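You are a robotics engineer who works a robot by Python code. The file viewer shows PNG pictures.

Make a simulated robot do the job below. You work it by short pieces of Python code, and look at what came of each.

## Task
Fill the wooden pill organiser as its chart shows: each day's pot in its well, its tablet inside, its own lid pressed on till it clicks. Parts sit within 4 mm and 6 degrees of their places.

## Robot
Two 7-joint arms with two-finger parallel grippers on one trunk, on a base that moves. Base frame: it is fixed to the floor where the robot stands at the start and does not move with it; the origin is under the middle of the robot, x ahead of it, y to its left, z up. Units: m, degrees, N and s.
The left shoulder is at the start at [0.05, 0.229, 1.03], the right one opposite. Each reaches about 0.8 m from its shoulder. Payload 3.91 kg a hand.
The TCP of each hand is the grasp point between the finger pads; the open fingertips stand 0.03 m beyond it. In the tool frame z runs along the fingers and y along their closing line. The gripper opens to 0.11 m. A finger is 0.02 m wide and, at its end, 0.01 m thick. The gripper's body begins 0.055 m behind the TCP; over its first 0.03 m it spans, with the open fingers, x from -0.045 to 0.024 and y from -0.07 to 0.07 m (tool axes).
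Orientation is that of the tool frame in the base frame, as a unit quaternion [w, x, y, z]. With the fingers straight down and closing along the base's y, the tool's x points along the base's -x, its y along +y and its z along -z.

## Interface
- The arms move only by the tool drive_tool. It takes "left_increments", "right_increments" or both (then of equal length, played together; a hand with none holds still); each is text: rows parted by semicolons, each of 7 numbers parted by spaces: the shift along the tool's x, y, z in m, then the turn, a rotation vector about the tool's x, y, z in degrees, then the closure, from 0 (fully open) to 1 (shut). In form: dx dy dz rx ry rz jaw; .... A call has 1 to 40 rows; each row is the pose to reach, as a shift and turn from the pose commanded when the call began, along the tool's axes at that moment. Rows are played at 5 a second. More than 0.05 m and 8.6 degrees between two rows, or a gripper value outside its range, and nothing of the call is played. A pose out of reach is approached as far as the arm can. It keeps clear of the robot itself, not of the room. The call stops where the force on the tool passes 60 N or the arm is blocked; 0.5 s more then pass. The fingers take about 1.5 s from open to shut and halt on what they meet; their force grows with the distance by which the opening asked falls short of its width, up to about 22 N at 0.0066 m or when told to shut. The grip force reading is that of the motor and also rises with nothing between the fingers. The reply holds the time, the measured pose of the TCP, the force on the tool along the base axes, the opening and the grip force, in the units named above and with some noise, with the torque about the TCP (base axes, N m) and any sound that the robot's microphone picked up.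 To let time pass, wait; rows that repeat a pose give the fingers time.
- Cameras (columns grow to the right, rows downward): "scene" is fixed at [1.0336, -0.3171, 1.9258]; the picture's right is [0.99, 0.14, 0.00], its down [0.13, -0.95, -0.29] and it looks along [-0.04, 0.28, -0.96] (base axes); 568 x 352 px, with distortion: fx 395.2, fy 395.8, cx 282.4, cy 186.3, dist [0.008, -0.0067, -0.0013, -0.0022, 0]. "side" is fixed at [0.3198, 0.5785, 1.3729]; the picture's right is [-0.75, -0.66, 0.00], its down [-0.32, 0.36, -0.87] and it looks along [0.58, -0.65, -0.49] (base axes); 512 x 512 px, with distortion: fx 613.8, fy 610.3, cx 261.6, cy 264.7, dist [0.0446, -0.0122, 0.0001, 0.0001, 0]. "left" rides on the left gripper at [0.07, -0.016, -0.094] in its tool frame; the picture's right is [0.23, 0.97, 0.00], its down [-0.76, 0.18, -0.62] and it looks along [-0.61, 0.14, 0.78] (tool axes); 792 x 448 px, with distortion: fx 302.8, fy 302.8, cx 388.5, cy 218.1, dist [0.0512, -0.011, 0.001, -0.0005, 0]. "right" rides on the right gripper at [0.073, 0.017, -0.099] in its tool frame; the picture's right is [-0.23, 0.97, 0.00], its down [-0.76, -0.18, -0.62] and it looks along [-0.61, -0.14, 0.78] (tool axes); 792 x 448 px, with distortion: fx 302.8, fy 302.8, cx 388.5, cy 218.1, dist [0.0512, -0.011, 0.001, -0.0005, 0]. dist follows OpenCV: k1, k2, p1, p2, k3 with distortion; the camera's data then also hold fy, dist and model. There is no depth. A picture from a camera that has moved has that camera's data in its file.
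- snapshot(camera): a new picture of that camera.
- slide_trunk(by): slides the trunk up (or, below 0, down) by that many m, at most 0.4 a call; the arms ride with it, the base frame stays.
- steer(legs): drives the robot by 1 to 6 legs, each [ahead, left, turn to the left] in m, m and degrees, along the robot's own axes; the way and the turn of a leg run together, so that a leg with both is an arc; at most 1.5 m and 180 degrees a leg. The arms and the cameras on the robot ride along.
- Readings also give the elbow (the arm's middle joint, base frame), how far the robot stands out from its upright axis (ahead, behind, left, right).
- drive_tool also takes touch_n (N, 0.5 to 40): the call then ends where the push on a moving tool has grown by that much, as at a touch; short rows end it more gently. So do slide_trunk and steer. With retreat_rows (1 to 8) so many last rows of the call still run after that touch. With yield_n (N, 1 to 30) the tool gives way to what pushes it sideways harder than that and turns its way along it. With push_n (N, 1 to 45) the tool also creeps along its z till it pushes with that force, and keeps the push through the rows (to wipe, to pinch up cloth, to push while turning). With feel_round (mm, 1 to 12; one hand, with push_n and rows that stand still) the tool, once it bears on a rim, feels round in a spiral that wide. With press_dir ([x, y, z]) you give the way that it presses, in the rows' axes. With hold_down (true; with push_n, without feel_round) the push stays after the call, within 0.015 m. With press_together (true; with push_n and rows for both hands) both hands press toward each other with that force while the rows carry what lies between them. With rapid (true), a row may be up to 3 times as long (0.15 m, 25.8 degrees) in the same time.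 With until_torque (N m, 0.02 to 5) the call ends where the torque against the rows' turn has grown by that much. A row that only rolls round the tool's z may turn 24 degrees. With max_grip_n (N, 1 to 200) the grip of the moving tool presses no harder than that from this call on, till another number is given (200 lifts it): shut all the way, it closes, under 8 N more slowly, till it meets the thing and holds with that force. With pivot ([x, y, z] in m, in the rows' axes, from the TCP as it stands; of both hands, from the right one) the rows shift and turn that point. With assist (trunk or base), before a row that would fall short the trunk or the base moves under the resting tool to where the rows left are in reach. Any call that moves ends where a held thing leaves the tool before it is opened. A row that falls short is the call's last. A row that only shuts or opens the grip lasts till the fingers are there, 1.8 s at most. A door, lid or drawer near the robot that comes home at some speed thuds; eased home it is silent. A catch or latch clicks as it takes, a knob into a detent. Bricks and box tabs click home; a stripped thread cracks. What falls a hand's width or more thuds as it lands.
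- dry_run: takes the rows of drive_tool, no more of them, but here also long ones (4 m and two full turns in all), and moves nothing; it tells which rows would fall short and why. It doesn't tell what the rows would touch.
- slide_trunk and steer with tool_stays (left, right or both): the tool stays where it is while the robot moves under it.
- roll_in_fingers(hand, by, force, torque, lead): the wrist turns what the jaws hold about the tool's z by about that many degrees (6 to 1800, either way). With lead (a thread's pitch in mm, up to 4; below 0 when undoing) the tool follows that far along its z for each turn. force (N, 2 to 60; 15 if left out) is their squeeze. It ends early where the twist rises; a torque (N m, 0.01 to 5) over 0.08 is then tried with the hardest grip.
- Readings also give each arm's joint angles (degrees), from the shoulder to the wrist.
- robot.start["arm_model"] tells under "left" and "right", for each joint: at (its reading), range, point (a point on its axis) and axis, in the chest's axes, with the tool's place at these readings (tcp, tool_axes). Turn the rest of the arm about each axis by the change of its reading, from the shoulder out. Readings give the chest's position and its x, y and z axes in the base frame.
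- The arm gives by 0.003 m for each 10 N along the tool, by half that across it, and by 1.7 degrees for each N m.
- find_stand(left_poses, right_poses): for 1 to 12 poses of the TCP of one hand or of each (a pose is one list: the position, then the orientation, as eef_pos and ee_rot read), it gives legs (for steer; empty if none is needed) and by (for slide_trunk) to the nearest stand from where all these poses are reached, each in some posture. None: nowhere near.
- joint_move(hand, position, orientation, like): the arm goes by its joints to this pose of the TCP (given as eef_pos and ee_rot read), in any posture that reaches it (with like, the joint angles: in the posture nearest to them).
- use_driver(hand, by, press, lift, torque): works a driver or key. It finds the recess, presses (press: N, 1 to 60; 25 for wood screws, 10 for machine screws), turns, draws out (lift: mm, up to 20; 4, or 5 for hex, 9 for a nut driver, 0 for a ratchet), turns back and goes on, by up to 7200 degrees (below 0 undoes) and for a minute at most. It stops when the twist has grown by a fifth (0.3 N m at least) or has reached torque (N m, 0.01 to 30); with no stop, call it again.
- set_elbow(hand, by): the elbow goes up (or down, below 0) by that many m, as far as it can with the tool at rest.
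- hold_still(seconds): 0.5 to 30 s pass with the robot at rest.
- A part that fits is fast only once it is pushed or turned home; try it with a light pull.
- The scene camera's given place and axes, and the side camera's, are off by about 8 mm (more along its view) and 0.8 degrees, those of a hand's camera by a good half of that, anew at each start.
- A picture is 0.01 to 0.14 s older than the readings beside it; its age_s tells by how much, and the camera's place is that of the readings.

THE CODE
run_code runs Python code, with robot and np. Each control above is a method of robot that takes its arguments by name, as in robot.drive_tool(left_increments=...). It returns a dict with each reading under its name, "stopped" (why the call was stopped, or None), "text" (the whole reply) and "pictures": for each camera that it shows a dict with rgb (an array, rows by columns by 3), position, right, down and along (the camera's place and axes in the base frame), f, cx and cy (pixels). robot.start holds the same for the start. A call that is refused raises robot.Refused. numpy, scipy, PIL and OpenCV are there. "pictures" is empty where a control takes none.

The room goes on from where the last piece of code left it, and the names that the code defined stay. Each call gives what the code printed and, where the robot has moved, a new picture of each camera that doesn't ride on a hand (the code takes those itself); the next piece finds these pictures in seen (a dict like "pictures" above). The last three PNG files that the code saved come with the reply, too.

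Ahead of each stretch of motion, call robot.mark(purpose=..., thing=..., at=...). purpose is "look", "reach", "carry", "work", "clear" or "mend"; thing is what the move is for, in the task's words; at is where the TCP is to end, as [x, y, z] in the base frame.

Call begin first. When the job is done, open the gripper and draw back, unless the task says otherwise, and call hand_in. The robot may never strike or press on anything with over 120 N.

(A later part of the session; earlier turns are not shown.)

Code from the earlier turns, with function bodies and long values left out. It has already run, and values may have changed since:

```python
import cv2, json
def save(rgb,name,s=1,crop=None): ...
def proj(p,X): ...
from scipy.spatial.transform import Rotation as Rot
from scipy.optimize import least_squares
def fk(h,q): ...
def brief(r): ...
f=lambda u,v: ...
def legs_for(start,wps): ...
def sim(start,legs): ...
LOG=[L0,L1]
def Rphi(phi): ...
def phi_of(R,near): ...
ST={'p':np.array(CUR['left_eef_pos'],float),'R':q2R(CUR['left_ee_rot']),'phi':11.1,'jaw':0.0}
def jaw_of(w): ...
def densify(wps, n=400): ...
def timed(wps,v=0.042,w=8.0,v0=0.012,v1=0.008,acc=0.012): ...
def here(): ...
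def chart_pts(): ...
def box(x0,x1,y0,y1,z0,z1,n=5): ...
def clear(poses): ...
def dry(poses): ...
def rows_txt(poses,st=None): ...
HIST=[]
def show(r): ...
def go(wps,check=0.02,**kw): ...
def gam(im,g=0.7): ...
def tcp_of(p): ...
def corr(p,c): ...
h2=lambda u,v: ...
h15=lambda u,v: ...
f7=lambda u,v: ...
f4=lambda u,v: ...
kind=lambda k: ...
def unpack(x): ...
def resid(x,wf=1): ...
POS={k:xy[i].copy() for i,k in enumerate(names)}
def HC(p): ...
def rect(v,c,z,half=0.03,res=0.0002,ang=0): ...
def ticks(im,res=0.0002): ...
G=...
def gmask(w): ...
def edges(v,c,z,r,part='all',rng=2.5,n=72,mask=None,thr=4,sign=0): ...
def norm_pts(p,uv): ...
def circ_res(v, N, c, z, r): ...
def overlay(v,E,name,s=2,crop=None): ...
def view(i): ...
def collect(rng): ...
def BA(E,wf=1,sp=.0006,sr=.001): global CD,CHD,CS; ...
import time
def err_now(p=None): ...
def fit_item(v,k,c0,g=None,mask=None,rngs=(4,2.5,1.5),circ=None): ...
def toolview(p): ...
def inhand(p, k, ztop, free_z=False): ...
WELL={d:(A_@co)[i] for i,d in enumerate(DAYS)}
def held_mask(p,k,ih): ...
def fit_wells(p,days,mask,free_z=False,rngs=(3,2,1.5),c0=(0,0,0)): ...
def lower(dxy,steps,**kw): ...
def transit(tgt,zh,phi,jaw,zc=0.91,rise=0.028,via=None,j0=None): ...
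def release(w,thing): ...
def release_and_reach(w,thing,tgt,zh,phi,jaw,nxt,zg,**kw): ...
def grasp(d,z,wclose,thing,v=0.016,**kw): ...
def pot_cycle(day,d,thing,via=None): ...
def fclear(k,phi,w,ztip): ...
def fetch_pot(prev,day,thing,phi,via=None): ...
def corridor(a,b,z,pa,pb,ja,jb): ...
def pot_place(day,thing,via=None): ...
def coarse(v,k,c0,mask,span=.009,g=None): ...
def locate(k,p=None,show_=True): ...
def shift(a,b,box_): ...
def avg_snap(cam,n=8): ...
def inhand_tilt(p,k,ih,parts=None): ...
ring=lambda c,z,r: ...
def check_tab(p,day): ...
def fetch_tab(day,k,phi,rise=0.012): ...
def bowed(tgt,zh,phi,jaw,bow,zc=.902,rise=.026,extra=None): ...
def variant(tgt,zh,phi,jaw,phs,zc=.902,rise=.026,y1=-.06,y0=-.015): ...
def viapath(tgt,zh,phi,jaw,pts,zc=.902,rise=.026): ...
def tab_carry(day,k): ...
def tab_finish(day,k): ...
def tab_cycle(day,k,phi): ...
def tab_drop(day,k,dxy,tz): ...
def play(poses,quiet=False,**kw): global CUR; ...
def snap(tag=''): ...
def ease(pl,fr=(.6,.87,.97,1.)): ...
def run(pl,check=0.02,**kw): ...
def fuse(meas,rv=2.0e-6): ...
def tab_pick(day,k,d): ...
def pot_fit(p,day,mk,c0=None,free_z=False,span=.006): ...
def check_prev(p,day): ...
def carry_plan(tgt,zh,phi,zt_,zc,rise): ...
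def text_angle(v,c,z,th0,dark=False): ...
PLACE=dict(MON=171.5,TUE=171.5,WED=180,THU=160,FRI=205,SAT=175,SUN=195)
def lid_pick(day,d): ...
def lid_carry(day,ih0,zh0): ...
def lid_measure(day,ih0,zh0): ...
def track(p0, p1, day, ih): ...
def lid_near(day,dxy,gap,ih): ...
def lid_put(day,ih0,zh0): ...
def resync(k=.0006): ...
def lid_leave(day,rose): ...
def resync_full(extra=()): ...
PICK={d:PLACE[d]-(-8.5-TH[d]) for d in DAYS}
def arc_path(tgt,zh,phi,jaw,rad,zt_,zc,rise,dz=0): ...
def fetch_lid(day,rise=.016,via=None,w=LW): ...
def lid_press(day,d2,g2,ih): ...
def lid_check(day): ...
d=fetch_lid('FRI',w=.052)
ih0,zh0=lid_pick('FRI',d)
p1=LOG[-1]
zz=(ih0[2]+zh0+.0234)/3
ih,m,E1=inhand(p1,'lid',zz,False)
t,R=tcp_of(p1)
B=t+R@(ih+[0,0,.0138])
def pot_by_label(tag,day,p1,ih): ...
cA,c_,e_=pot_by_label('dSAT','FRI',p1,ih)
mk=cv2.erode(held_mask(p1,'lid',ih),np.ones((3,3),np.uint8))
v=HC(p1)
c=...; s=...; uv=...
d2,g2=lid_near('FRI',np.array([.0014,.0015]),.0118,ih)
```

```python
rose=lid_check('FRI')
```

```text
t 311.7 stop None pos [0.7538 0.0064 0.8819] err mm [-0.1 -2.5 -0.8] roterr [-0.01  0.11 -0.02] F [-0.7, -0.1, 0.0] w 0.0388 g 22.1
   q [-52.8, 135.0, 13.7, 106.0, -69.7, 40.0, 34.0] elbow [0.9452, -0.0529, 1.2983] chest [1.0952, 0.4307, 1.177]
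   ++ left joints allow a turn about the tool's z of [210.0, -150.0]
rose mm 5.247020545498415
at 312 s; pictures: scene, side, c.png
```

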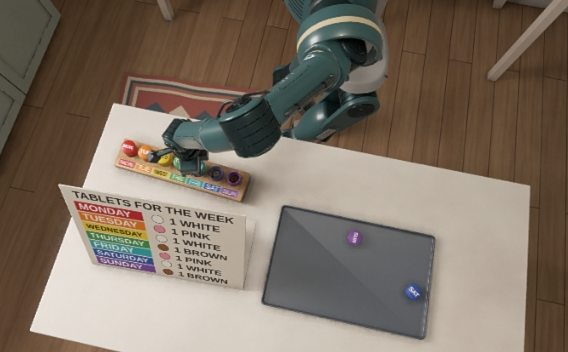

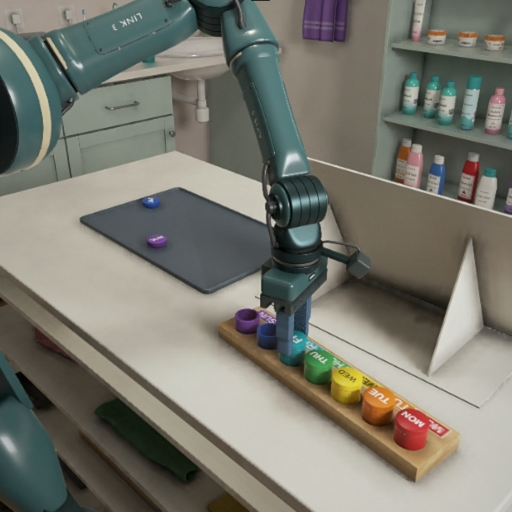

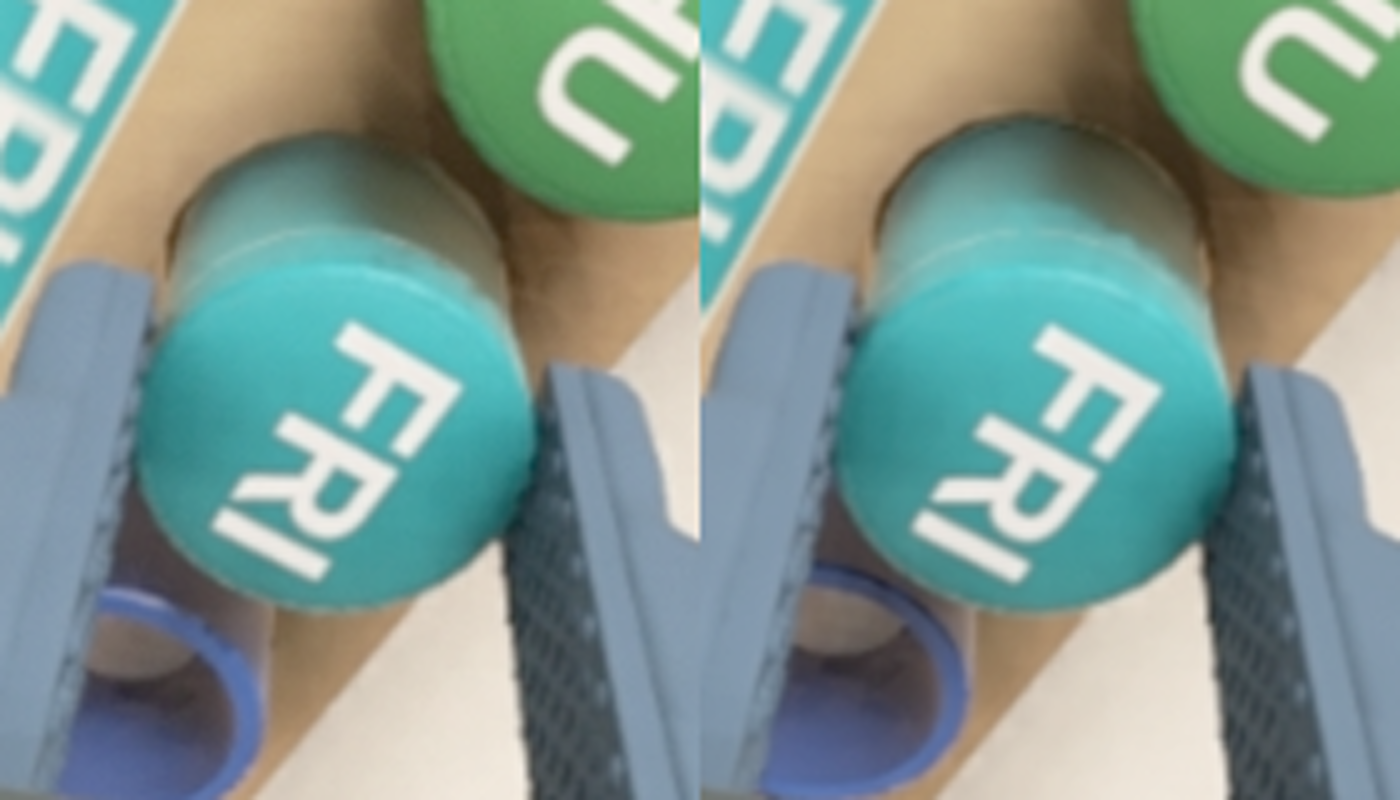

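```python
import inspect
print(ST, here())
print(POS, WELL, G, PICK, PLACE)
```

```text
{'p': array([0.7539, 0.0065, 0.8805]), 'R': array([[-0.9799, -0.1994,  0.    ],
       [-0.1994,  0.9799,  0.    ],
       [ 0.    ,  0.    , -1.    ]]), 'phi': np.float64(191.5), 'jaw': np.float64(0.7454545454545454)} [np.float64(0.7539153146737724), np.float64(0.006456171527369448), np.float64(0.8805295556962823), np.float64(191.5), np.float64(0.7454545454545454)]
{'b1': array([ 1.2852, -0.1335]), 'b2': array([ 1.2612, -0.2559]), 'lidFRI': array([ 1.3463, -0.1122]), 'lidMON': array([ 1.1316, -0.1418]), 'lidSAT': array([ 1.3826, -0.2506]), 'lidSUN': array([ 1.2155, -0.1269]), 'lidTHU': array([ 1.2672, -0.2049]), 'lidTUE': array([ 1.2978, -0.3172]), 'lidWED': array([ 1.0995, -0.2634]), 'p1': array([ 1.3912, -0.1496]), 'p2': array([ 1.3803, -0.3081]), 'potFRI': array([ 1.2222, -0.3288]), 'potMON': array([ 1.0392, -0.2006]), 'potSAT': array([ 1.0194, -0.307 ]), 'potSUN': array([ 1.0308, -0.1292]), 'potTHU': array([ 1.1653, -0.2882]), 'potTUE': array([ 1.3388, -0.181 ]), 'potWED': array([ 1.1693, -0.2263]), 'w1': array([ 1.2175, -0.2659]), 'w2': array([ 1.3291, -0.2558]), 'w3': array([ 1.403 , -0.1906]), 'wellFRI': array([0.7527, 0.0055]), 'wellMON': array([0.5479, 0.036 ]), 'wellSAT': array([ 0.8039, -0.0022]), 'wellSUN': array([ 0.8553, -0.0099]), 'wellTHU': array([0.7014, 0.0132]), 'wellTUE': array([0.5991, 0.0285]), 'wellWED': array([0.6502, 0.0208])} {'MON': array([0.5478, 0.0361]), 'TUE': array([0.5991, 0.0285]), 'WED': array([0.6503, 0.0208]), 'THU': array([0.7015, 0.0131]), 'FRI': array([0.7528, 0.0055]), 'SAT': array([ 0.804 , -0.0022]), 'SUN': array([ 0.8552, -0.0098])} {'zw': np.float64(0.8243473711298226), 'rw': np.float64(0.019919088855885694), 'zp': np.float64(0.8369673769318435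), 'rpi': np.float64(0.016062924586082578), 'rpo': np.float64(0.019072144493044948), 'zt': np.float64(0.8038761966061505), 'zl': np.float64(0.8176691520256331), 'rl': 0.0197, 'zf': np.float64(0.8093691520256331), 'ztab': np.float64(0.8127970614678828), 'rt': 0.010834584527594351, 'zb': 0.8127, 'zq': np.float64(0.845791180325693), 'zti': 0.8247} {'MON': 136.75, 'TUE': 234.0, 'WED': 110.625, 'THU': 275.5, 'FRI': 102.0, 'SAT': 142.5, 'SUN': 98.5} {'MON': 171.5, 'TUE': 171.5, 'WED': 180, 'THU': 160, 'FRI': 191.5, 'SAT': 175, 'SUN': 188}
at 312 s; pictures: none, as the robot has not moved
```

```python
lid_leave('FRI',.0045)
day='SAT'
d=fetch_lid(day); print(d)
```

```text
t 312.6 stop None pos [0.7537 0.0062 0.876 ] err mm [-0.2 -0.3  0.2] roterr [-0.01  0.11 -0.02] F [-0.1, 0.1, -0.2] w 0.0388 g 22.3
   q [-53.8, 135.3, 13.8, 105.6, -69.9, 39.4, 34.2] elbow [0.9422, -0.0527, 1.2954] chest [1.0952, 0.4307, 1.1771]
   ++ left joints allow a turn about the tool's z of [210.0, -150.0]
finger room (10, 'rim')
t 317.9 stop None pos [ 1.3829 -0.2483  0.8652] err mm [0.3 2.3 3.2] roterr [ 0.33 -0.11  0.16] F [1.0, -0.1, 0.2] w 0.054 g 0.1
   q [76.3, 133.1, -127.5, 60.5, -53.4, 56.4, -135.6] elbow [1.3286, 0.0028, 1.2101] chest [1.0951, 0.4303, 1.1771]
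   ++ left joints allow a turn about the tool's z of [40.0, -340.0]
lidSAT seen at [ 1.3836 -0.2509] prior [ 1.3826 -0.2506] offset from TCP mm [ 0.8649 -1.6218] fit 0.29 64
[ 0.0008 -0.0015]
at 318 s; pictures: scene, side, a.png
```

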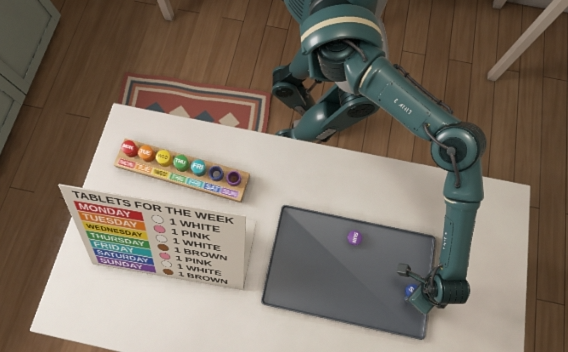

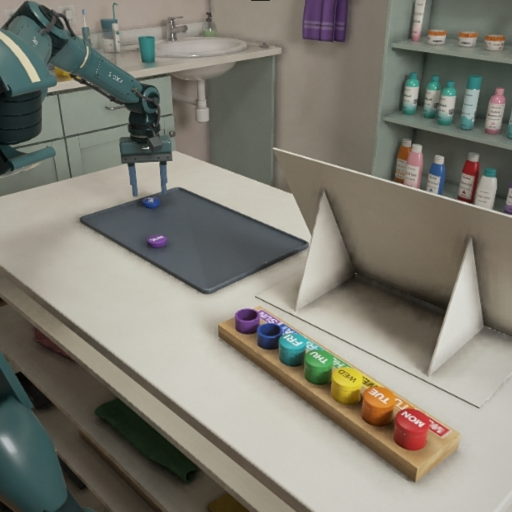

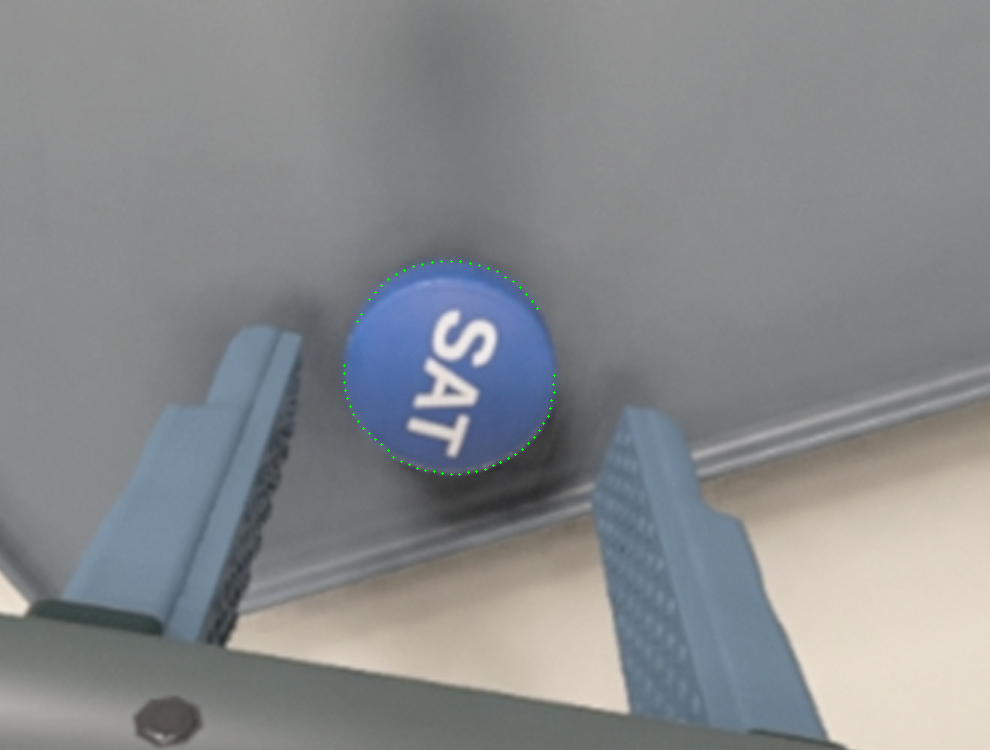

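```python
p=snap('chk'); t,R=tcp_of(p); print(t, here(), R)
```

```text
[ 1.3827 -0.2493  0.865 ] [np.float64(1.3826952764079656), np.float64(-0.2496788313021863), np.float64(0.863235471650793), np.float64(142.49999999999997), np.float64(0.509090909090909)] [[-0.795   0.6066  0.0035]
 [ 0.6066  0.795   0.0035]
 [-0.0007  0.0049 -1.    ]]
at 318 s; pictures: none, as the robot has not moved
```

```python
resync_full(extra=[[0.33,-0.11,0.16]])
d,m,n=locate('lidSAT'); assert m<.5 and n>40
ih0,zh0=lid_pick('SAT',d*.9)
```

```text
resync [[0.2, -0.2, 0.16], [0.33, -0.11, 0.16], [0.33, -0.11, 0.16]] [ 1.3827 -0.2489  0.8642]
lidSAT seen at [ 1.3837 -0.2506] prior [ 1.3826 -0.2506] offset from TCP mm [ 1.0029 -1.7167] fit 0.31 63
t 319.8 stop None pos [ 1.3838 -0.2502  0.8397] err mm [ 0.2  0.2 -0.1] roterr [-0.33 -0.25 -0.31] F [-0.3, -0.4, -0.5] w 0.0387 g 22.3
   q [81.2, 131.8, -131.7, 57.8, -54.1, 54.5, -136.8] elbow [1.3267, -0.0015, 1.1925] chest [1.0951, 0.4303, 1.1771]
   ++ left_mean force [-0.13, 0.03, 0.25]
   ++ right_mean force [0.14, -0.08, 0.01]
   ++ left joints allow a turn about the tool's z of [40.0, -320.0]
in hand [ 1.1367 -0.1036 21.7742] 0.1 by height 22.70064814342443
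at 320 s; pictures: scene, side, a.png
```

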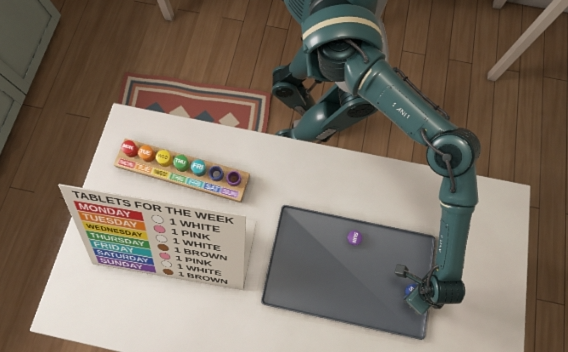

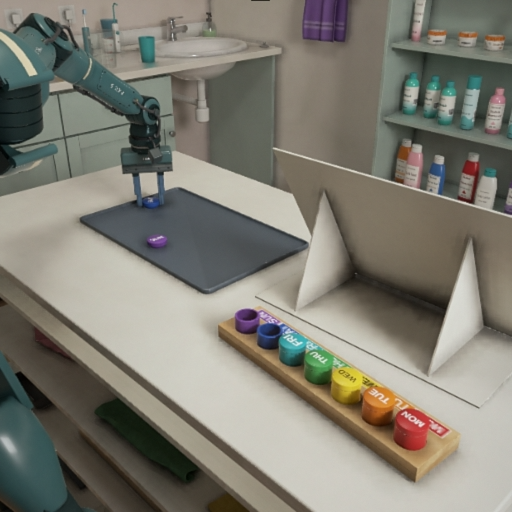

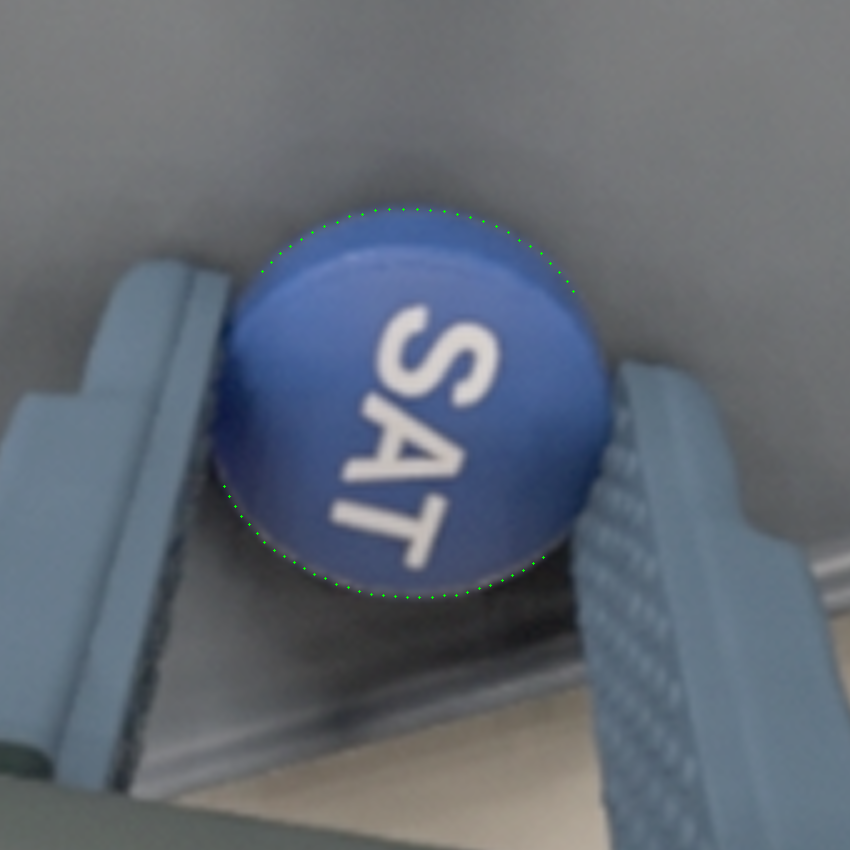

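```python
for i in range(3):
    s=robot.snapshot(camera='left');t,R=tcp_of(s['pictures']['left'])
    print(t-ST['p'],Rot.from_matrix(R@ST['R'].T).as_rotvec(degrees=True), [k for k in s.keys()][:30] if i==0 else '')
    time.sleep(.2)
```

```text
[-0.0004  0.0004  0.0012] [-0.4187 -0.205  -0.2741] ['stopped', 'text', 'taken', 'pictures']
[-0.0004  0.0004  0.0012] [-0.4187 -0.205  -0.2741] 
[-0.0004  0.0004  0.0012] [-0.4187 -0.205  -0.2741] 
at 320 s; pictures: none, as the robot has not moved
```

```python
resync_full(extra=[[-0.29,0.14,-0.16]])
day='SAT'
dxy,gap,mq,nq,ih=lid_carry(day,ih0,zh0)
```

```text
resync [[-0.42, -0.21, -0.27], [-0.33, -0.25, -0.31], [-0.29, 0.14, -0.16]] [ 1.3835 -0.25    0.8388]
0 0.058 every row is in reach
t 324.5 stop None pos [ 0.8073 -0.0031  0.8969] err mm [ 2.3 -1.4  1.9] roterr [-0.1   0.23  0.19] F [-0.2, 0.1, -1.3] w 0.0387 g 22.1
   q [19.9, 70.5, -26.6, 115.9, -109.0, 92.9, 17.3] elbow [1.0892, -0.0977, 1.0829] chest [1.0954, 0.4317, 1.1767]
   ++ left joints allow a turn about the tool's z of [190.0, -160.0]
inhand [ 0.9555 -0.0962 22.6248] (was 0.6518120568008167 ) 0.22 pot-well [ 0.1047 -1.8967] 0.31 35 dxy [-1.4491 -0.8844] plug above rim 15.091388790846484
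at 324 s; pictures: scene, side, b.png
```

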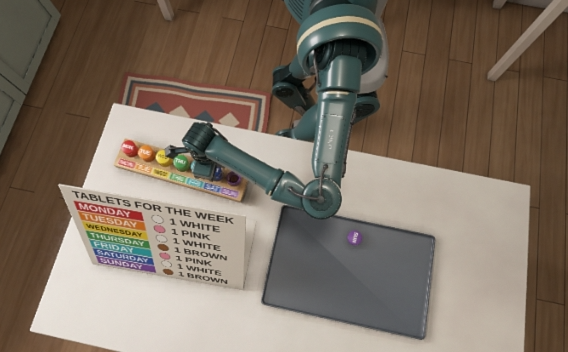

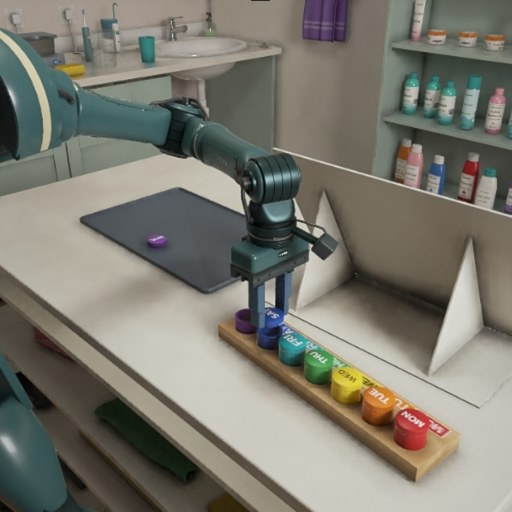

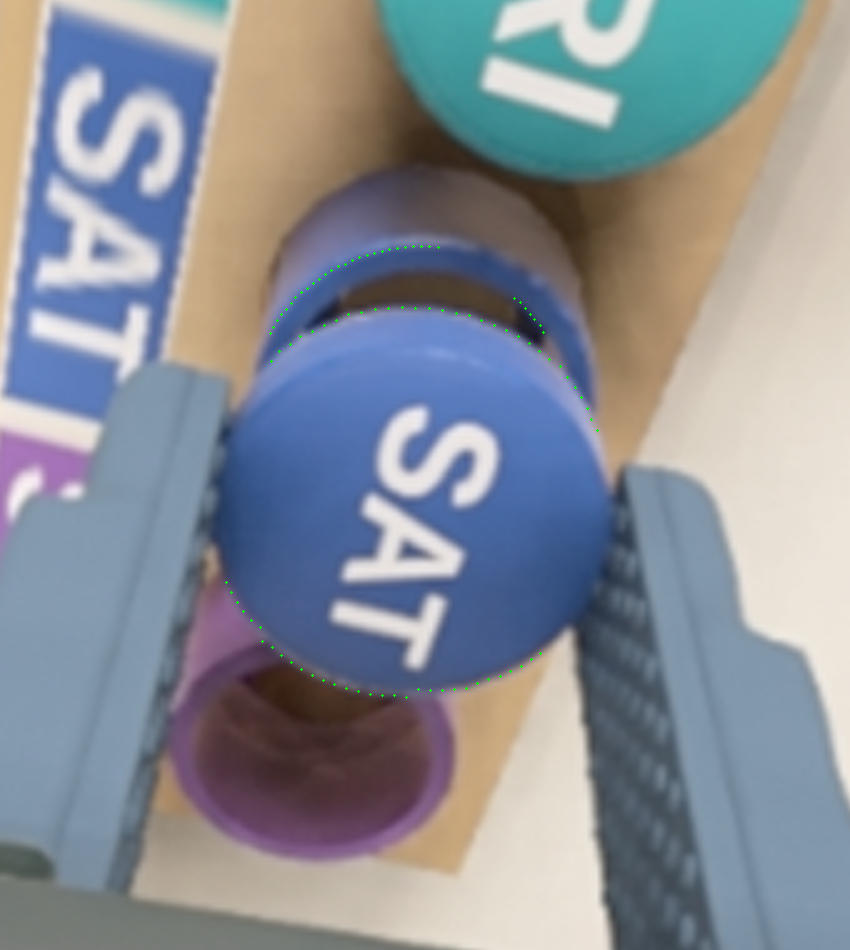

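```python
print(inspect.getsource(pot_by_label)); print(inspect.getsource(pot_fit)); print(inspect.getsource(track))
p1=LOG[-1]; t,R=tcp_of(p1); B=t+R@(ih+[0,0,.0138])
print([p['tag'] for p in LOG if 'SAT' in p['tag'] or 'SUN' in p['tag']])
for tag in ['dSAT','tSAT']:
    try:
        cA,c_,e_=pot_by_label(tag,day,p1,ih); print(tag,'dxy',(cA-B[:2])*1e3,c_,e_)
    except Exception as e: print(tag,e)
```

```text
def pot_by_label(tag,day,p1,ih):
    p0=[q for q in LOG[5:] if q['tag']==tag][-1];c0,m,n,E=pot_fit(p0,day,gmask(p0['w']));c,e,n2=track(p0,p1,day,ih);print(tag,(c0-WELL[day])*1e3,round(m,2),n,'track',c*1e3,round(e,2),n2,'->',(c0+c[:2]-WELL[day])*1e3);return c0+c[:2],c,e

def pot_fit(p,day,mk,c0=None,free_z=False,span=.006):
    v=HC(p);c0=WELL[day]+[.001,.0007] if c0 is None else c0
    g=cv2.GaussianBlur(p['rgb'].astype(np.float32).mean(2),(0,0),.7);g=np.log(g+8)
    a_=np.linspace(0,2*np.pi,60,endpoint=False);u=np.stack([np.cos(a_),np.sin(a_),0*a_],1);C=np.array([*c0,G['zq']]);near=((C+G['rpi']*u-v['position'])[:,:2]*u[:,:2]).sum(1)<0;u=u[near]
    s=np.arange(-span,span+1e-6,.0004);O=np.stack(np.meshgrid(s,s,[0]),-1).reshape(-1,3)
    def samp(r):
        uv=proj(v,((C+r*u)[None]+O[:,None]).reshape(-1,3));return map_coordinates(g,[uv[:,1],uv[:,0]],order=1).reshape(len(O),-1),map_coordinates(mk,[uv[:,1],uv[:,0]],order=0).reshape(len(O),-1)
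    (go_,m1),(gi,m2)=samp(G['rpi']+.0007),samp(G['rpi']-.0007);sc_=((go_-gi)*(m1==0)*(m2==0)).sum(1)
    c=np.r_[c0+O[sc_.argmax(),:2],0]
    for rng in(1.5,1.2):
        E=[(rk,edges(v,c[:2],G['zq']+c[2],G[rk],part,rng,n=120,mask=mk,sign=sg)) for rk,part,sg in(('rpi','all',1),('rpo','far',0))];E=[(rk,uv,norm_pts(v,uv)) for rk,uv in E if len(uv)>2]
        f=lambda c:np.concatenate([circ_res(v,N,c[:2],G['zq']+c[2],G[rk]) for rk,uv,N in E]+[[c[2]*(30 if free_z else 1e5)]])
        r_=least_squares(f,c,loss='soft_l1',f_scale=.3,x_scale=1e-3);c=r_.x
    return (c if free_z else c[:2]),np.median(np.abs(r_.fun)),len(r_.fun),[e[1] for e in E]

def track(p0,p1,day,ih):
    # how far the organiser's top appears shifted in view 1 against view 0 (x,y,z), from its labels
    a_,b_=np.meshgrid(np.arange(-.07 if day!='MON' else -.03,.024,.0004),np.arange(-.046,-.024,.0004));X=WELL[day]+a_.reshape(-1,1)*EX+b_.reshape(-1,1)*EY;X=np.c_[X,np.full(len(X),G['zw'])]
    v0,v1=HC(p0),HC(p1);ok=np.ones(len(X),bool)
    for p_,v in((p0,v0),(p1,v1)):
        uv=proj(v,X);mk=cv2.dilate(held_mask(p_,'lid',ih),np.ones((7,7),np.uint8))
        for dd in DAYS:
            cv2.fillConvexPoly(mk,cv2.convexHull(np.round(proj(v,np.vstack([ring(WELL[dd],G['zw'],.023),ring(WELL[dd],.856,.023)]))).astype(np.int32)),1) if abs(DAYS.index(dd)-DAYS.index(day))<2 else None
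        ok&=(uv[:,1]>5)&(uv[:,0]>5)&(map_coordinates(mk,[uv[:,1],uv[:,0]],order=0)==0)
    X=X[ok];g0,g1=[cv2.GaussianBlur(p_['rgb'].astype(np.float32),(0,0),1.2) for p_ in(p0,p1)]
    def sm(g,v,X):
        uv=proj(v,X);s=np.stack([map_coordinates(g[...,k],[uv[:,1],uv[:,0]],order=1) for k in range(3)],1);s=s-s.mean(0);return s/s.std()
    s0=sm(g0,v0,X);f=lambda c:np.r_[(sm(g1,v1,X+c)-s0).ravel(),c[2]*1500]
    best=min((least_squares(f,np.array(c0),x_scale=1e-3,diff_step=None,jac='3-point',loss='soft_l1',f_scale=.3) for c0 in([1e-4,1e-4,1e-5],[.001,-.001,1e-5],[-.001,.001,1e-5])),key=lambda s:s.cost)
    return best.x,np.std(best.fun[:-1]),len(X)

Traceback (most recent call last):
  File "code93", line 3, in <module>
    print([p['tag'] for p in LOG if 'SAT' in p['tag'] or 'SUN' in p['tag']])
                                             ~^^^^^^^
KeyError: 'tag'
at 324 s; pictures: none, as the robot has not moved
```

```python
print([p.get('tag') for p in LOG if 'SAT' in p.get('tag','') or 'SUN' in p.get('tag','')])
for tag in ['dSAT','tSAT','dSUN','tSUN']:
    try:
        cA,c_,e_=pot_by_label(tag,day,p1,ih); print('   ',tag,'dxy',(cA-B[:2])*1e3)
    except Exception as e: print(tag,repr(e))
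```

```text
['hpotSAT', 'pSAT', 'sSAT', 'sSAT', 'sSAT', 'hpotSUN', 'pSUN', 'qSUN', 'sSUN', 'tSAT', 'dSAT', 'tSUN', 'dSUN', 'hlidSAT', 'hlidSAT', 'gSAT', 'lSAT']
dSAT [1.4985 0.4458] 0.11 83 track [ 0.4884 -0.3217  0.273 ] 0.1 8327 -> [1.9869 0.1241]
    dSAT dxy [0.4331 1.1364]
tSAT [1.0573 1.0806] 0.09 47 track [ 0.7564 -1.1027  0.3565] 0.1 9275 -> [ 1.8137 -0.0221]
    tSAT dxy [0.26   0.9902]
dSUN [1.4213 0.5941] 0.2 188 track [-0.2831 -0.0935  1.7678] 0.3 2726 -> [1.1382 0.5006]
    dSUN dxy [-0.4156  1.5129]
tSUN [0.5383 1.0423] 0.29 180 track [ 1.334  -0.6056  0.1099] 0.29 2796 -> [1.8723 0.4367]
    tSUN dxy [0.3186 1.449 ]
at 324 s; pictures: none, as the robot has not moved
```

```python
v=HC(p1)
cL=WELL[day]+[.0019,.00005]; cF=WELL[day]+[.0001,-.0019]
overlay(p1,[proj(v,ring(cL,G['zq'],G['rpo'])),proj(v,ring(cL,G['zq'],G['rpi']))],'a.png',8,(335,95,435,175))
overlay(p1,[proj(v,ring(cF,G['zq'],G['rpo'])),proj(v,ring(cF,G['zq'],G['rpi']))],'b.png',8,(335,95,435,175))
mk=held_mask(p1,'lid',ih)
cq,mq,nq,Eq=pot_fit(p1,day,mk,c0=cL,span=.0008); print((cq-WELL[day])*1e3,mq,nq,(cq-B[:2])*1e3)
overlay(p1,Eq,'c.png',8,(335,95,435,175))
```

```text
[2.1096 0.1842] 0.041409890001583724 36 [0.5558 1.1965]
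at 324 s; pictures: a.png, b.png, c.png
```

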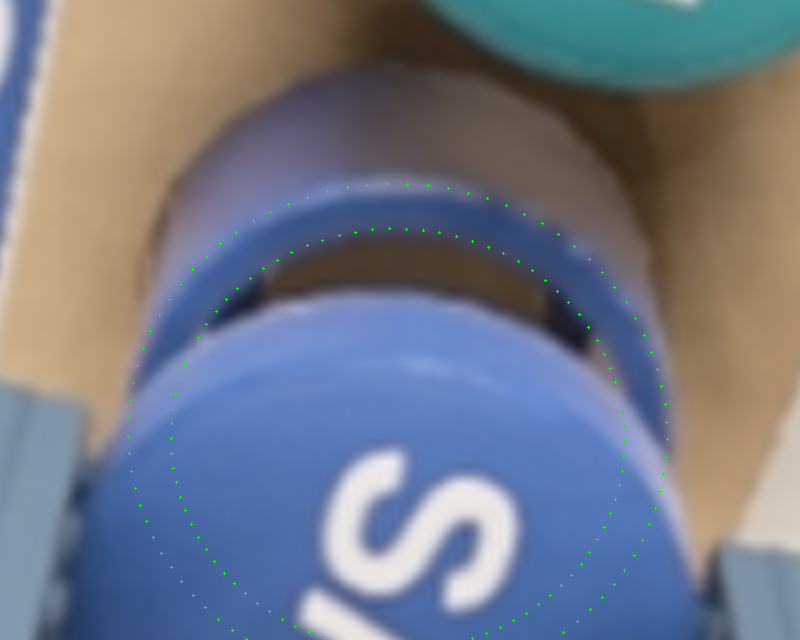

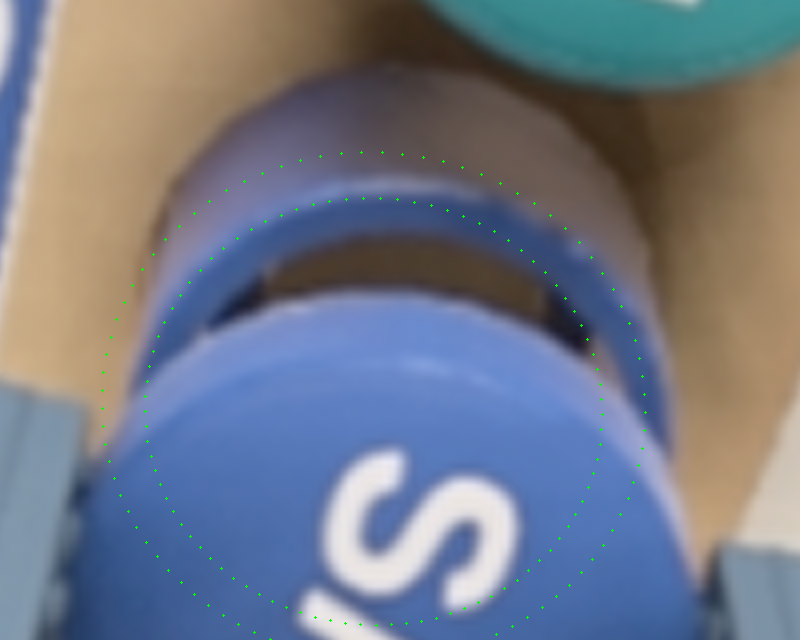

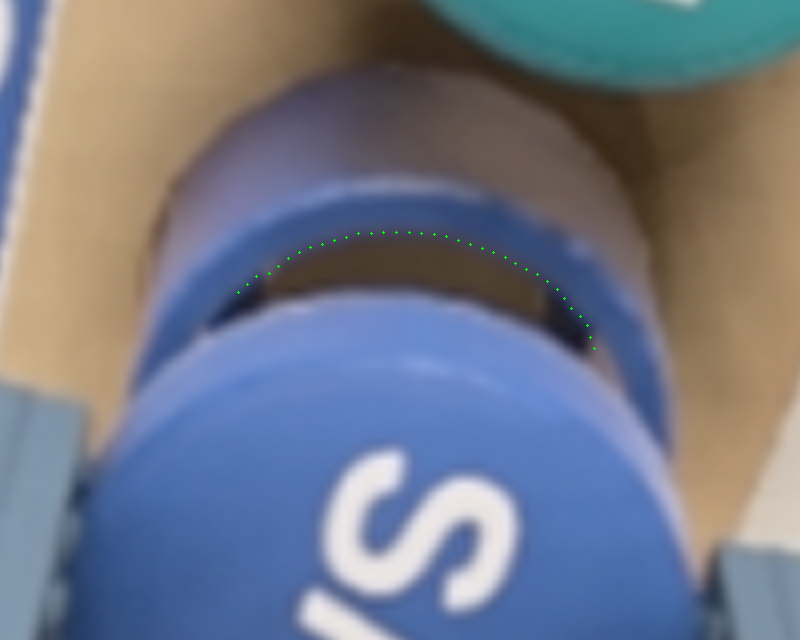

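```python
ims=[]
for tag in ['tSAT','dSAT','tSUN','dSUN']:
    q=[x for x in LOG[5:] if x.get('tag')==tag][-1]; ims.append(gam(q['rgb'])[70:290,300:480])
save(np.vstack([np.hstack(ims[:2]),np.hstack(ims[2:])]),'a.png',3)
```

```text
at 324 s; pictures: a.png
```

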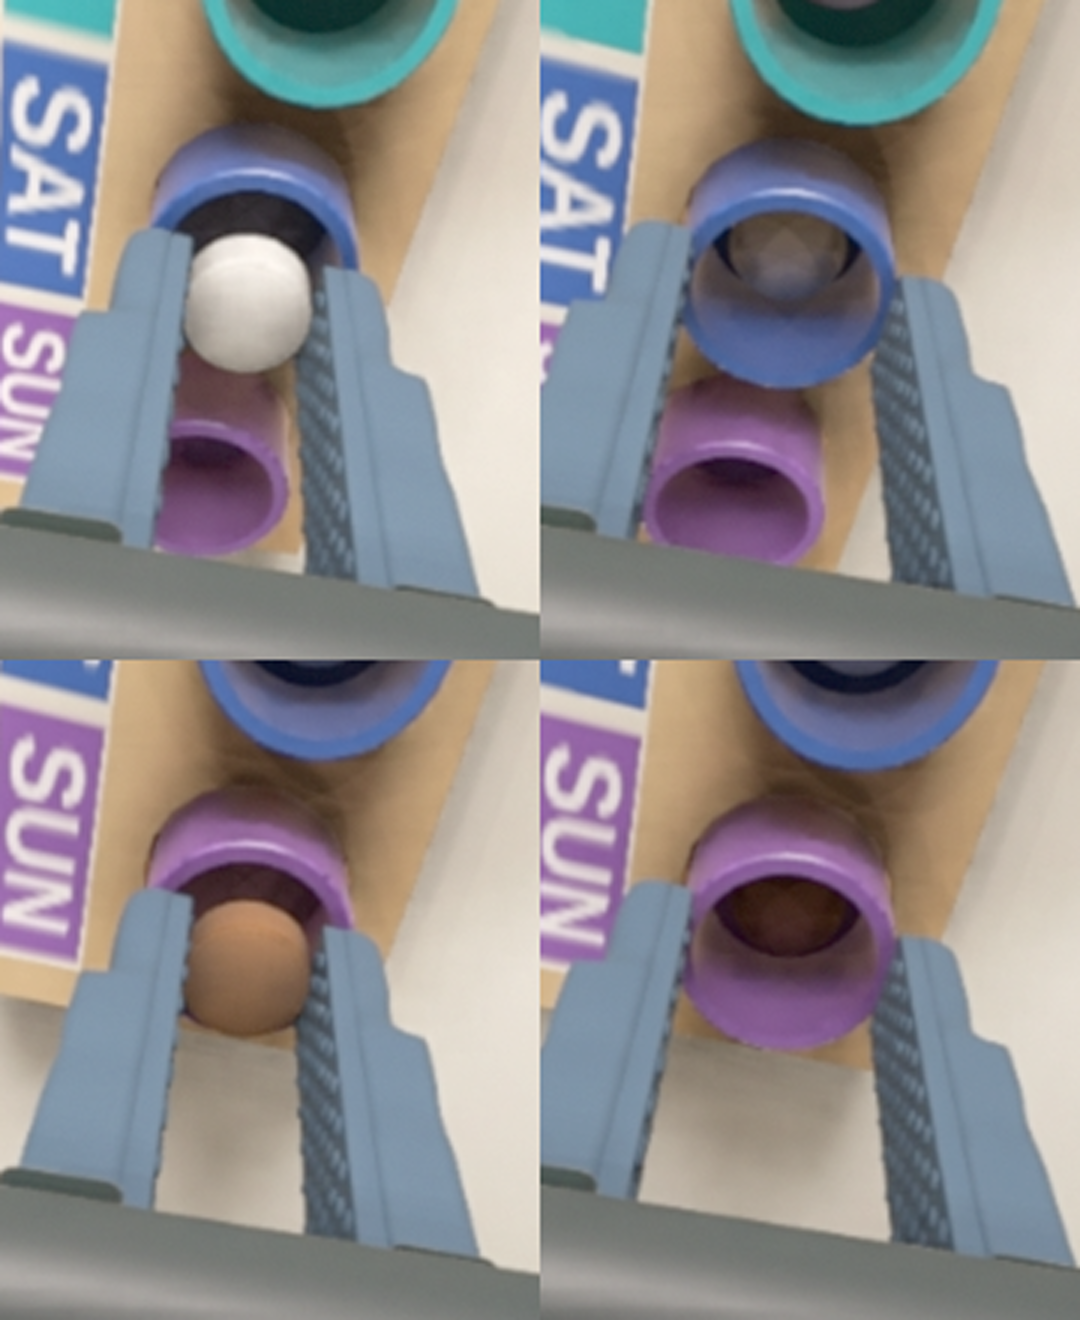

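```python
assert LOG[-1] is p1
dxy=(cq+cL)/2-B[:2]; gap=B[2]-G['zq']; print(dxy,gap)
d2,g2=lid_near(day,dxy,gap,ih); r=lid_press(day,d2,g2,ih)
```

```text
[0.0005 0.0011] 0.015091388790846483
t 326.0 stop None pos [ 0.8064 -0.0036  0.8833] err mm [-0.1 -1.8  0.6] roterr [-0.1   0.23  0.19] F [-0.1, 0.0, 0.0] w 0.0387 g 21.7
   q [18.8, 70.0, -27.4, 115.1, -110.3, 91.3, 16.9] elbow [1.0916, -0.0945, 1.0746] chest [1.0954, 0.4317, 1.1767]
   ++ left joints allow a turn about the tool's z of [190.0, -170.0]
track [ 0.285   0.1949 -1.3912] 0.08 8902 dxy now [0.7771 1.2641] gap 2.7289260338051924
t 328.1 stop None pos [ 0.8073 -0.0024  0.8782] err mm [ 0.2 -0.9  4.6] roterr [-0.1   0.23  0.19] F [0.2, -0.2, 4.1] w 0.0387 g 22.1
   q [18.2, 69.6, -27.9, 114.8, -111.2, 90.5, 16.9] elbow [1.096, -0.099, 1.0695] chest [1.0955, 0.432, 1.1767]
   ++ left joints allow a turn about the tool's z of [190.0, -170.0]
   ++ heard snap
heard: snap lid top at 0.8555752286619585
at 328 s; pictures: scene, side, c.png
```

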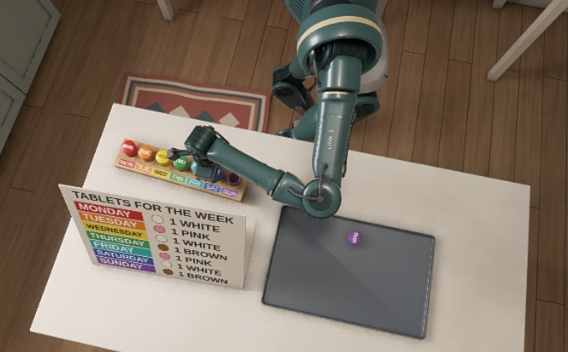

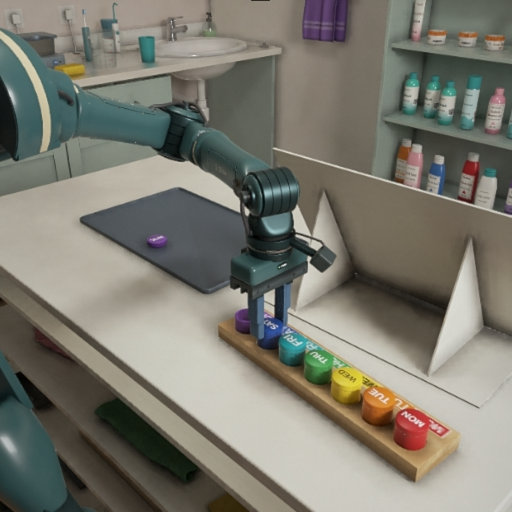

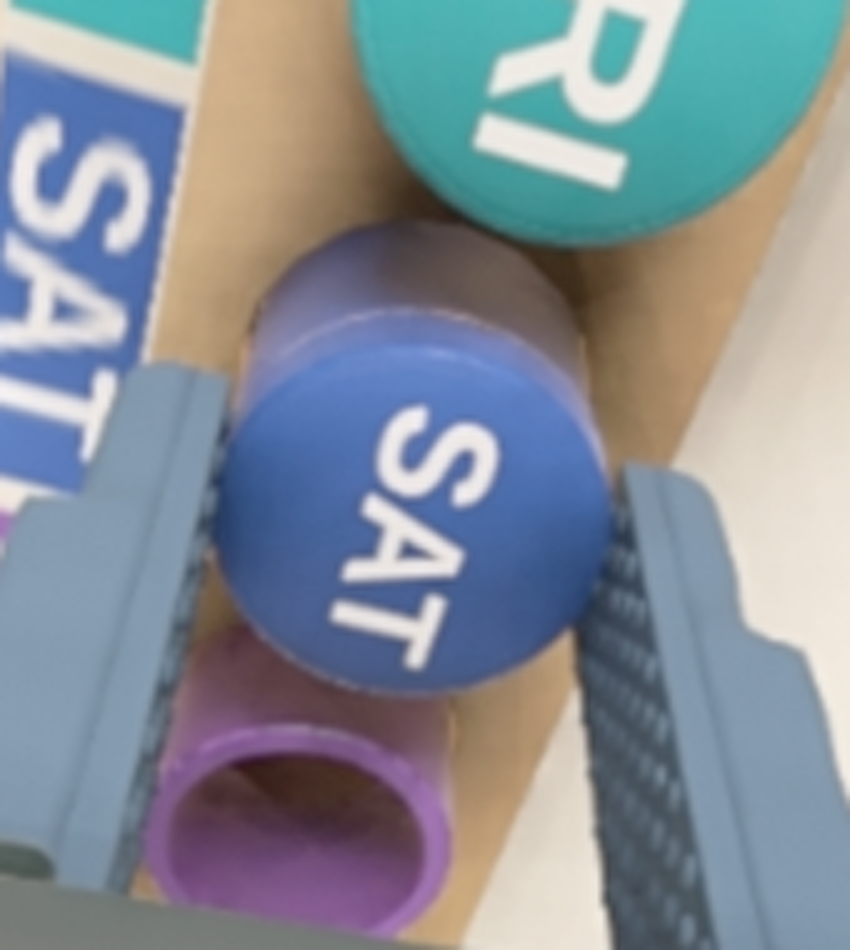

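```python
rose=lid_check('SAT')
```

```text
t 329.3 stop None pos [ 0.807  -0.0015  0.8826] err mm [-0.1  0.   3.4] roterr [-0.1   0.23  0.19] F [0.5, -0.4, -0.2] w 0.0387 g 22.0
   q [18.5, 69.9, -27.7, 115.0, -110.6, 90.8, 16.9] elbow [1.0929, -0.0966, 1.0726] chest [1.0954, 0.4317, 1.1766]
   ++ left joints allow a turn about the tool's z of [190.0, -170.0]
   ++ heard pop
rose mm 3.9213785018777925
at 329 s; pictures: scene, side, c.png
```

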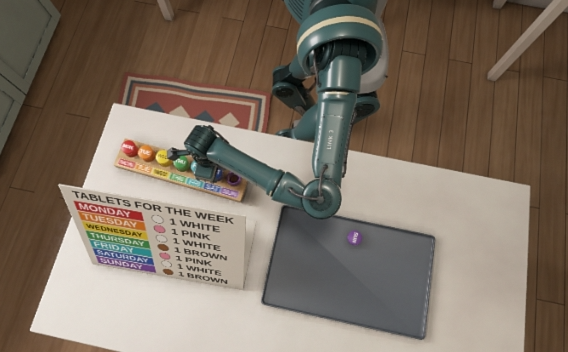

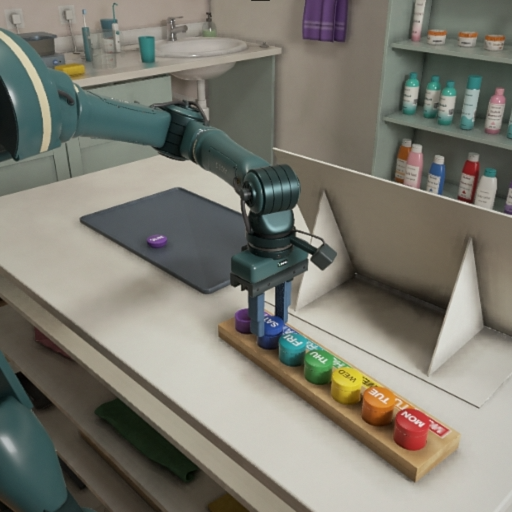

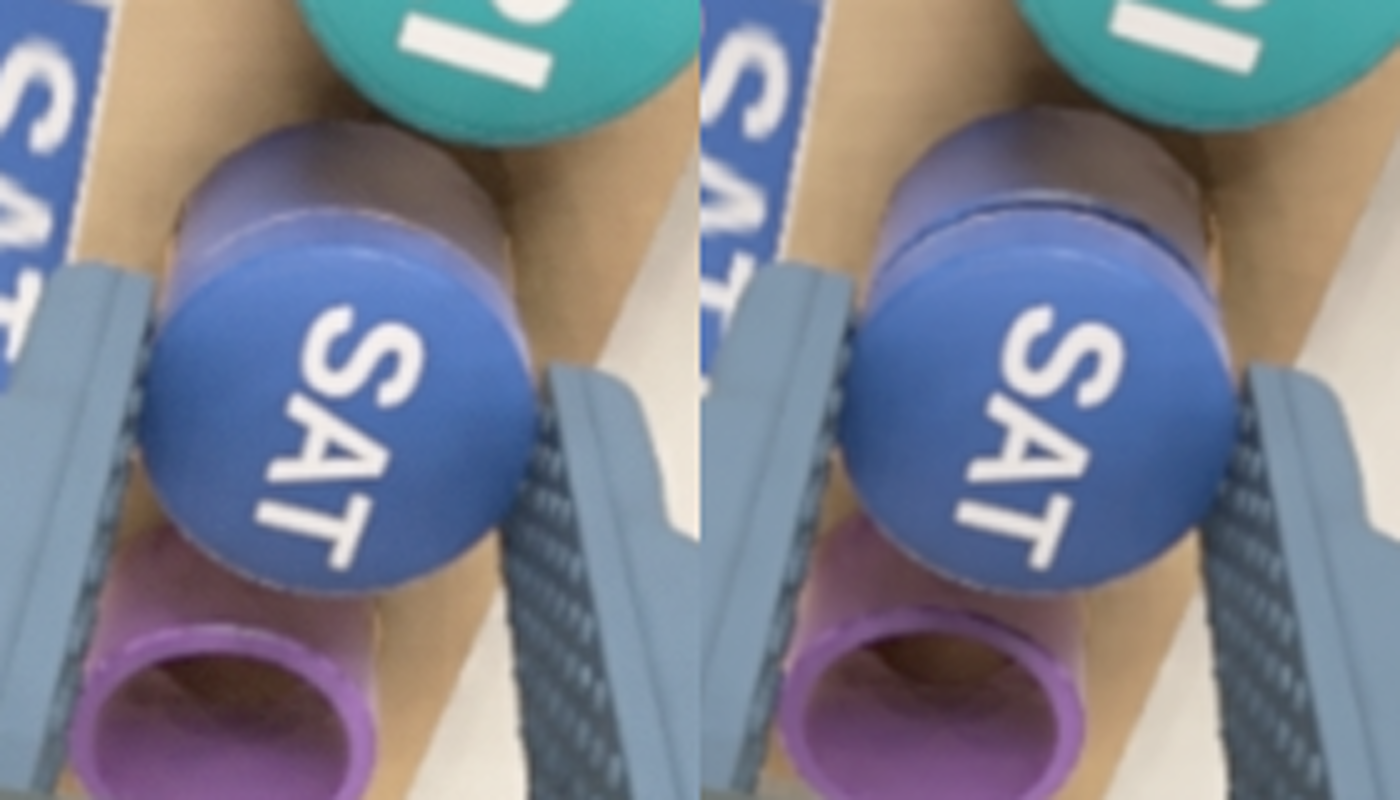

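```python
for h in HIST[-3:]:
    print(h[1]['text'][:1500]); print('---')
print(ST)
for st,h in HIST:
    if h.get('heard'): print(h['time_s'],h['heard'],h['left_eef_pos'],h['left_contact_force'],h['stopped'])
```

```text
time_s: 326.0
left_eef_pos: [0.8064, -0.0036, 0.8833]
left_ee_rot: [-0.002, 0.042, 0.999, -0.001]
left_contact_force: [-0.1, 0.0, 0.0]
left_wrist_torque: [0.0, 0.03, 0.02]
left_grip_width: 0.0387
left_gripper_force: 21.7
left_joint angles: [18.8, 70.0, -27.4, 115.1, -110.3, 91.3, 16.9]
left_elbow: [1.0916, -0.0945, 1.0746]
right_eef_pos: [0.6951, 0.8365, 1.1943]
right_ee_rot: [-0.001, 0.995, 0.098, -0.001]
right_contact_force: [-0.2, 0.4, 0.1]
right_wrist_torque: [0.0, 0.0, 0.01]
right_grip_width: 0.1098
right_gripper_force: 0.1
right_joint angles: [107.4, -9.7, 68.0, 101.8, 66.8, 109.5, 80.4]
right_elbow: [0.7204, 0.5562, 1.276]
left joints allow a turn about the tool's z of: [190.0, -170.0]
trunk travel left (down, up): [-0.396, 0.107]
robot x, y, heading: [1.0962, 0.4336, -168.7]
stands out: [0.467, 0.295, 0.588, 0.545]
chest position: [1.0954, 0.4317, 1.1767]
chest axes: [[-0.9813, -0.1923, 0.0], [0.1923, -0.9813, 0.0], [0.0, 0.0, 1.0]]
---
time_s: 328.1
left_eef_pos: [0.8073, -0.0024, 0.8782]
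left_ee_rot: [-0.002, 0.042, 0.999, -0.001]
left_contact_force: [0.2, -0.2, 4.1]
left_wrist_torque: [-0.04, -0.03, 0.01]
left_grip_width: 0.0387
left_gripper_force: 22.1
left_joint angles: [18.2, 69.6, -27.9, 114.8, -111.2, 90.5, 16.9]
left_elbow: [1.096, -0.099, 1.0695]
right_eef_pos: [0.6953, 0.8369, 1.1942]
right_ee_rot: [-0.001, 0.995, 0.098, -0.001]
right_contact_force: [-0.3, -1.0, -1.2]
right_wrist_torque: [-0.02, 0.02, -0.02]
right_grip_width: 0.1098
right_gripper_force: 0.0
right_joint angles: [107.4, -9.7, 68.0, 101.8, 66.8, 109.5, 80.3]
right_elbow: [0.7204, 0.5562, 1.276]
left joints allow a turn about the tool's z of: [190.0, -170.0]
trunk travel left (down, up): [-0.396, 0.107]
robot x, y, heading: [1.0962, 0.4336, -168.7]
stands out: [0.467, 0.295, 0.587, 0.545]
chest position: [1.0955, 0.432, 1.1767]
chest axes: [[-0.9813, -0.1922, 0.0002], [0.1922, -0.9813, 0.0003], [0.0001, 0.0003, 1.0]]
heard: snap
---
time_s: 329.3
left_eef_pos: [0.807, -0.0015, 0.8826]
left_ee_rot: [-0.002, 0.042, 0.999, -0.001]
left_contact_force: [0.5, -0.4, -0.2]
left_wrist_torque: [0.0, 0.0, 0.02]
left_grip_width: 0.0387
left_gripper_force: 22.0
left_joint angles: [18.5, 69.9, -27.7, 115.0, -110.6, 90.8, 16.9]
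left_elbow: [1.0929, -0.0966, 1.0726]
right_eef_pos: [0.6951, 0.8366, 1.1944]
right_ee_rot: [-0.001, 0.995, 0.098, -0.001]
right_contact_force: [0.1, 0.0, 0.4]
right_wrist_torque: [0.0, 0.0, 0.01]
right_grip_width: 0.1098
right_gripper_force: 0.1
right_joint angles: [107.4, -9.7, 68.0, 101.8, 66.8, 109.5, 80.4]
right_elbow: [0.7204, 0.5562, 1.276]
left joints allow a turn about the tool's z of: [190.0, -170.0]
trunk travel left (down, up): [-0.396, 0.107]
robot x, y, heading: [1.0962, 0.4336, -168.7]
stands out: [0.467, 0.295, 0.588, 0.545]
chest position: [1.0954, 0.4317, 1.1766]
chest axes: [[-0.9813, -0.1923, 0.0], [0.1923, -0.9813, 0.0], [0.0, 0.0, 1.0]]
heard: pop
---
{'p': array([ 0.8063, -0.0019,  0.8808]), 'R': array([[-0.9962,  0.0872,  0.    ],
       [ 0.0872,  0.9962,  0.    ],
       [ 0.    ,  0.    , -1.    ]]), 'phi': np.float64(174.99999999999997), 'jaw': np.float64(0.7454545454545454)}
228.8 snap [0.5477, 0.0369, 0.8796] [0.4, 0.7, 1.7] stopped in row 12 (left hand): the force on the tool changed by as much as was asked; the commanded pose now lies on the row's line, as far along as the tool got
250.6 snap [0.5978, 0.0275, 0.875] [2.1, 0.1, 15.4] None
269.6 snap [0.6496, 0.0221, 0.8779] [-0.5, -0.2, 2.5] stopped in row 14 (left hand): the force on the tool changed by as much as was asked; the commanded pose now lies on the row's line, as far along as the tool got
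290.8 snap [0.6991, 0.0142, 0.8767] [1.2, -1.3, 18.6] None
310.6 snap [0.7541, 0.0086, 0.8768] [1.2, -2.3, 15.2] None
328.1 snap [0.8073, -0.0024, 0.8782] [0.2, -0.2, 4.1] None
329.3 pop [0.807, -0.0015, 0.8826] [0.5, -0.4, -0.2] None
at 329 s; pictures: none, as the robot has not moved
```

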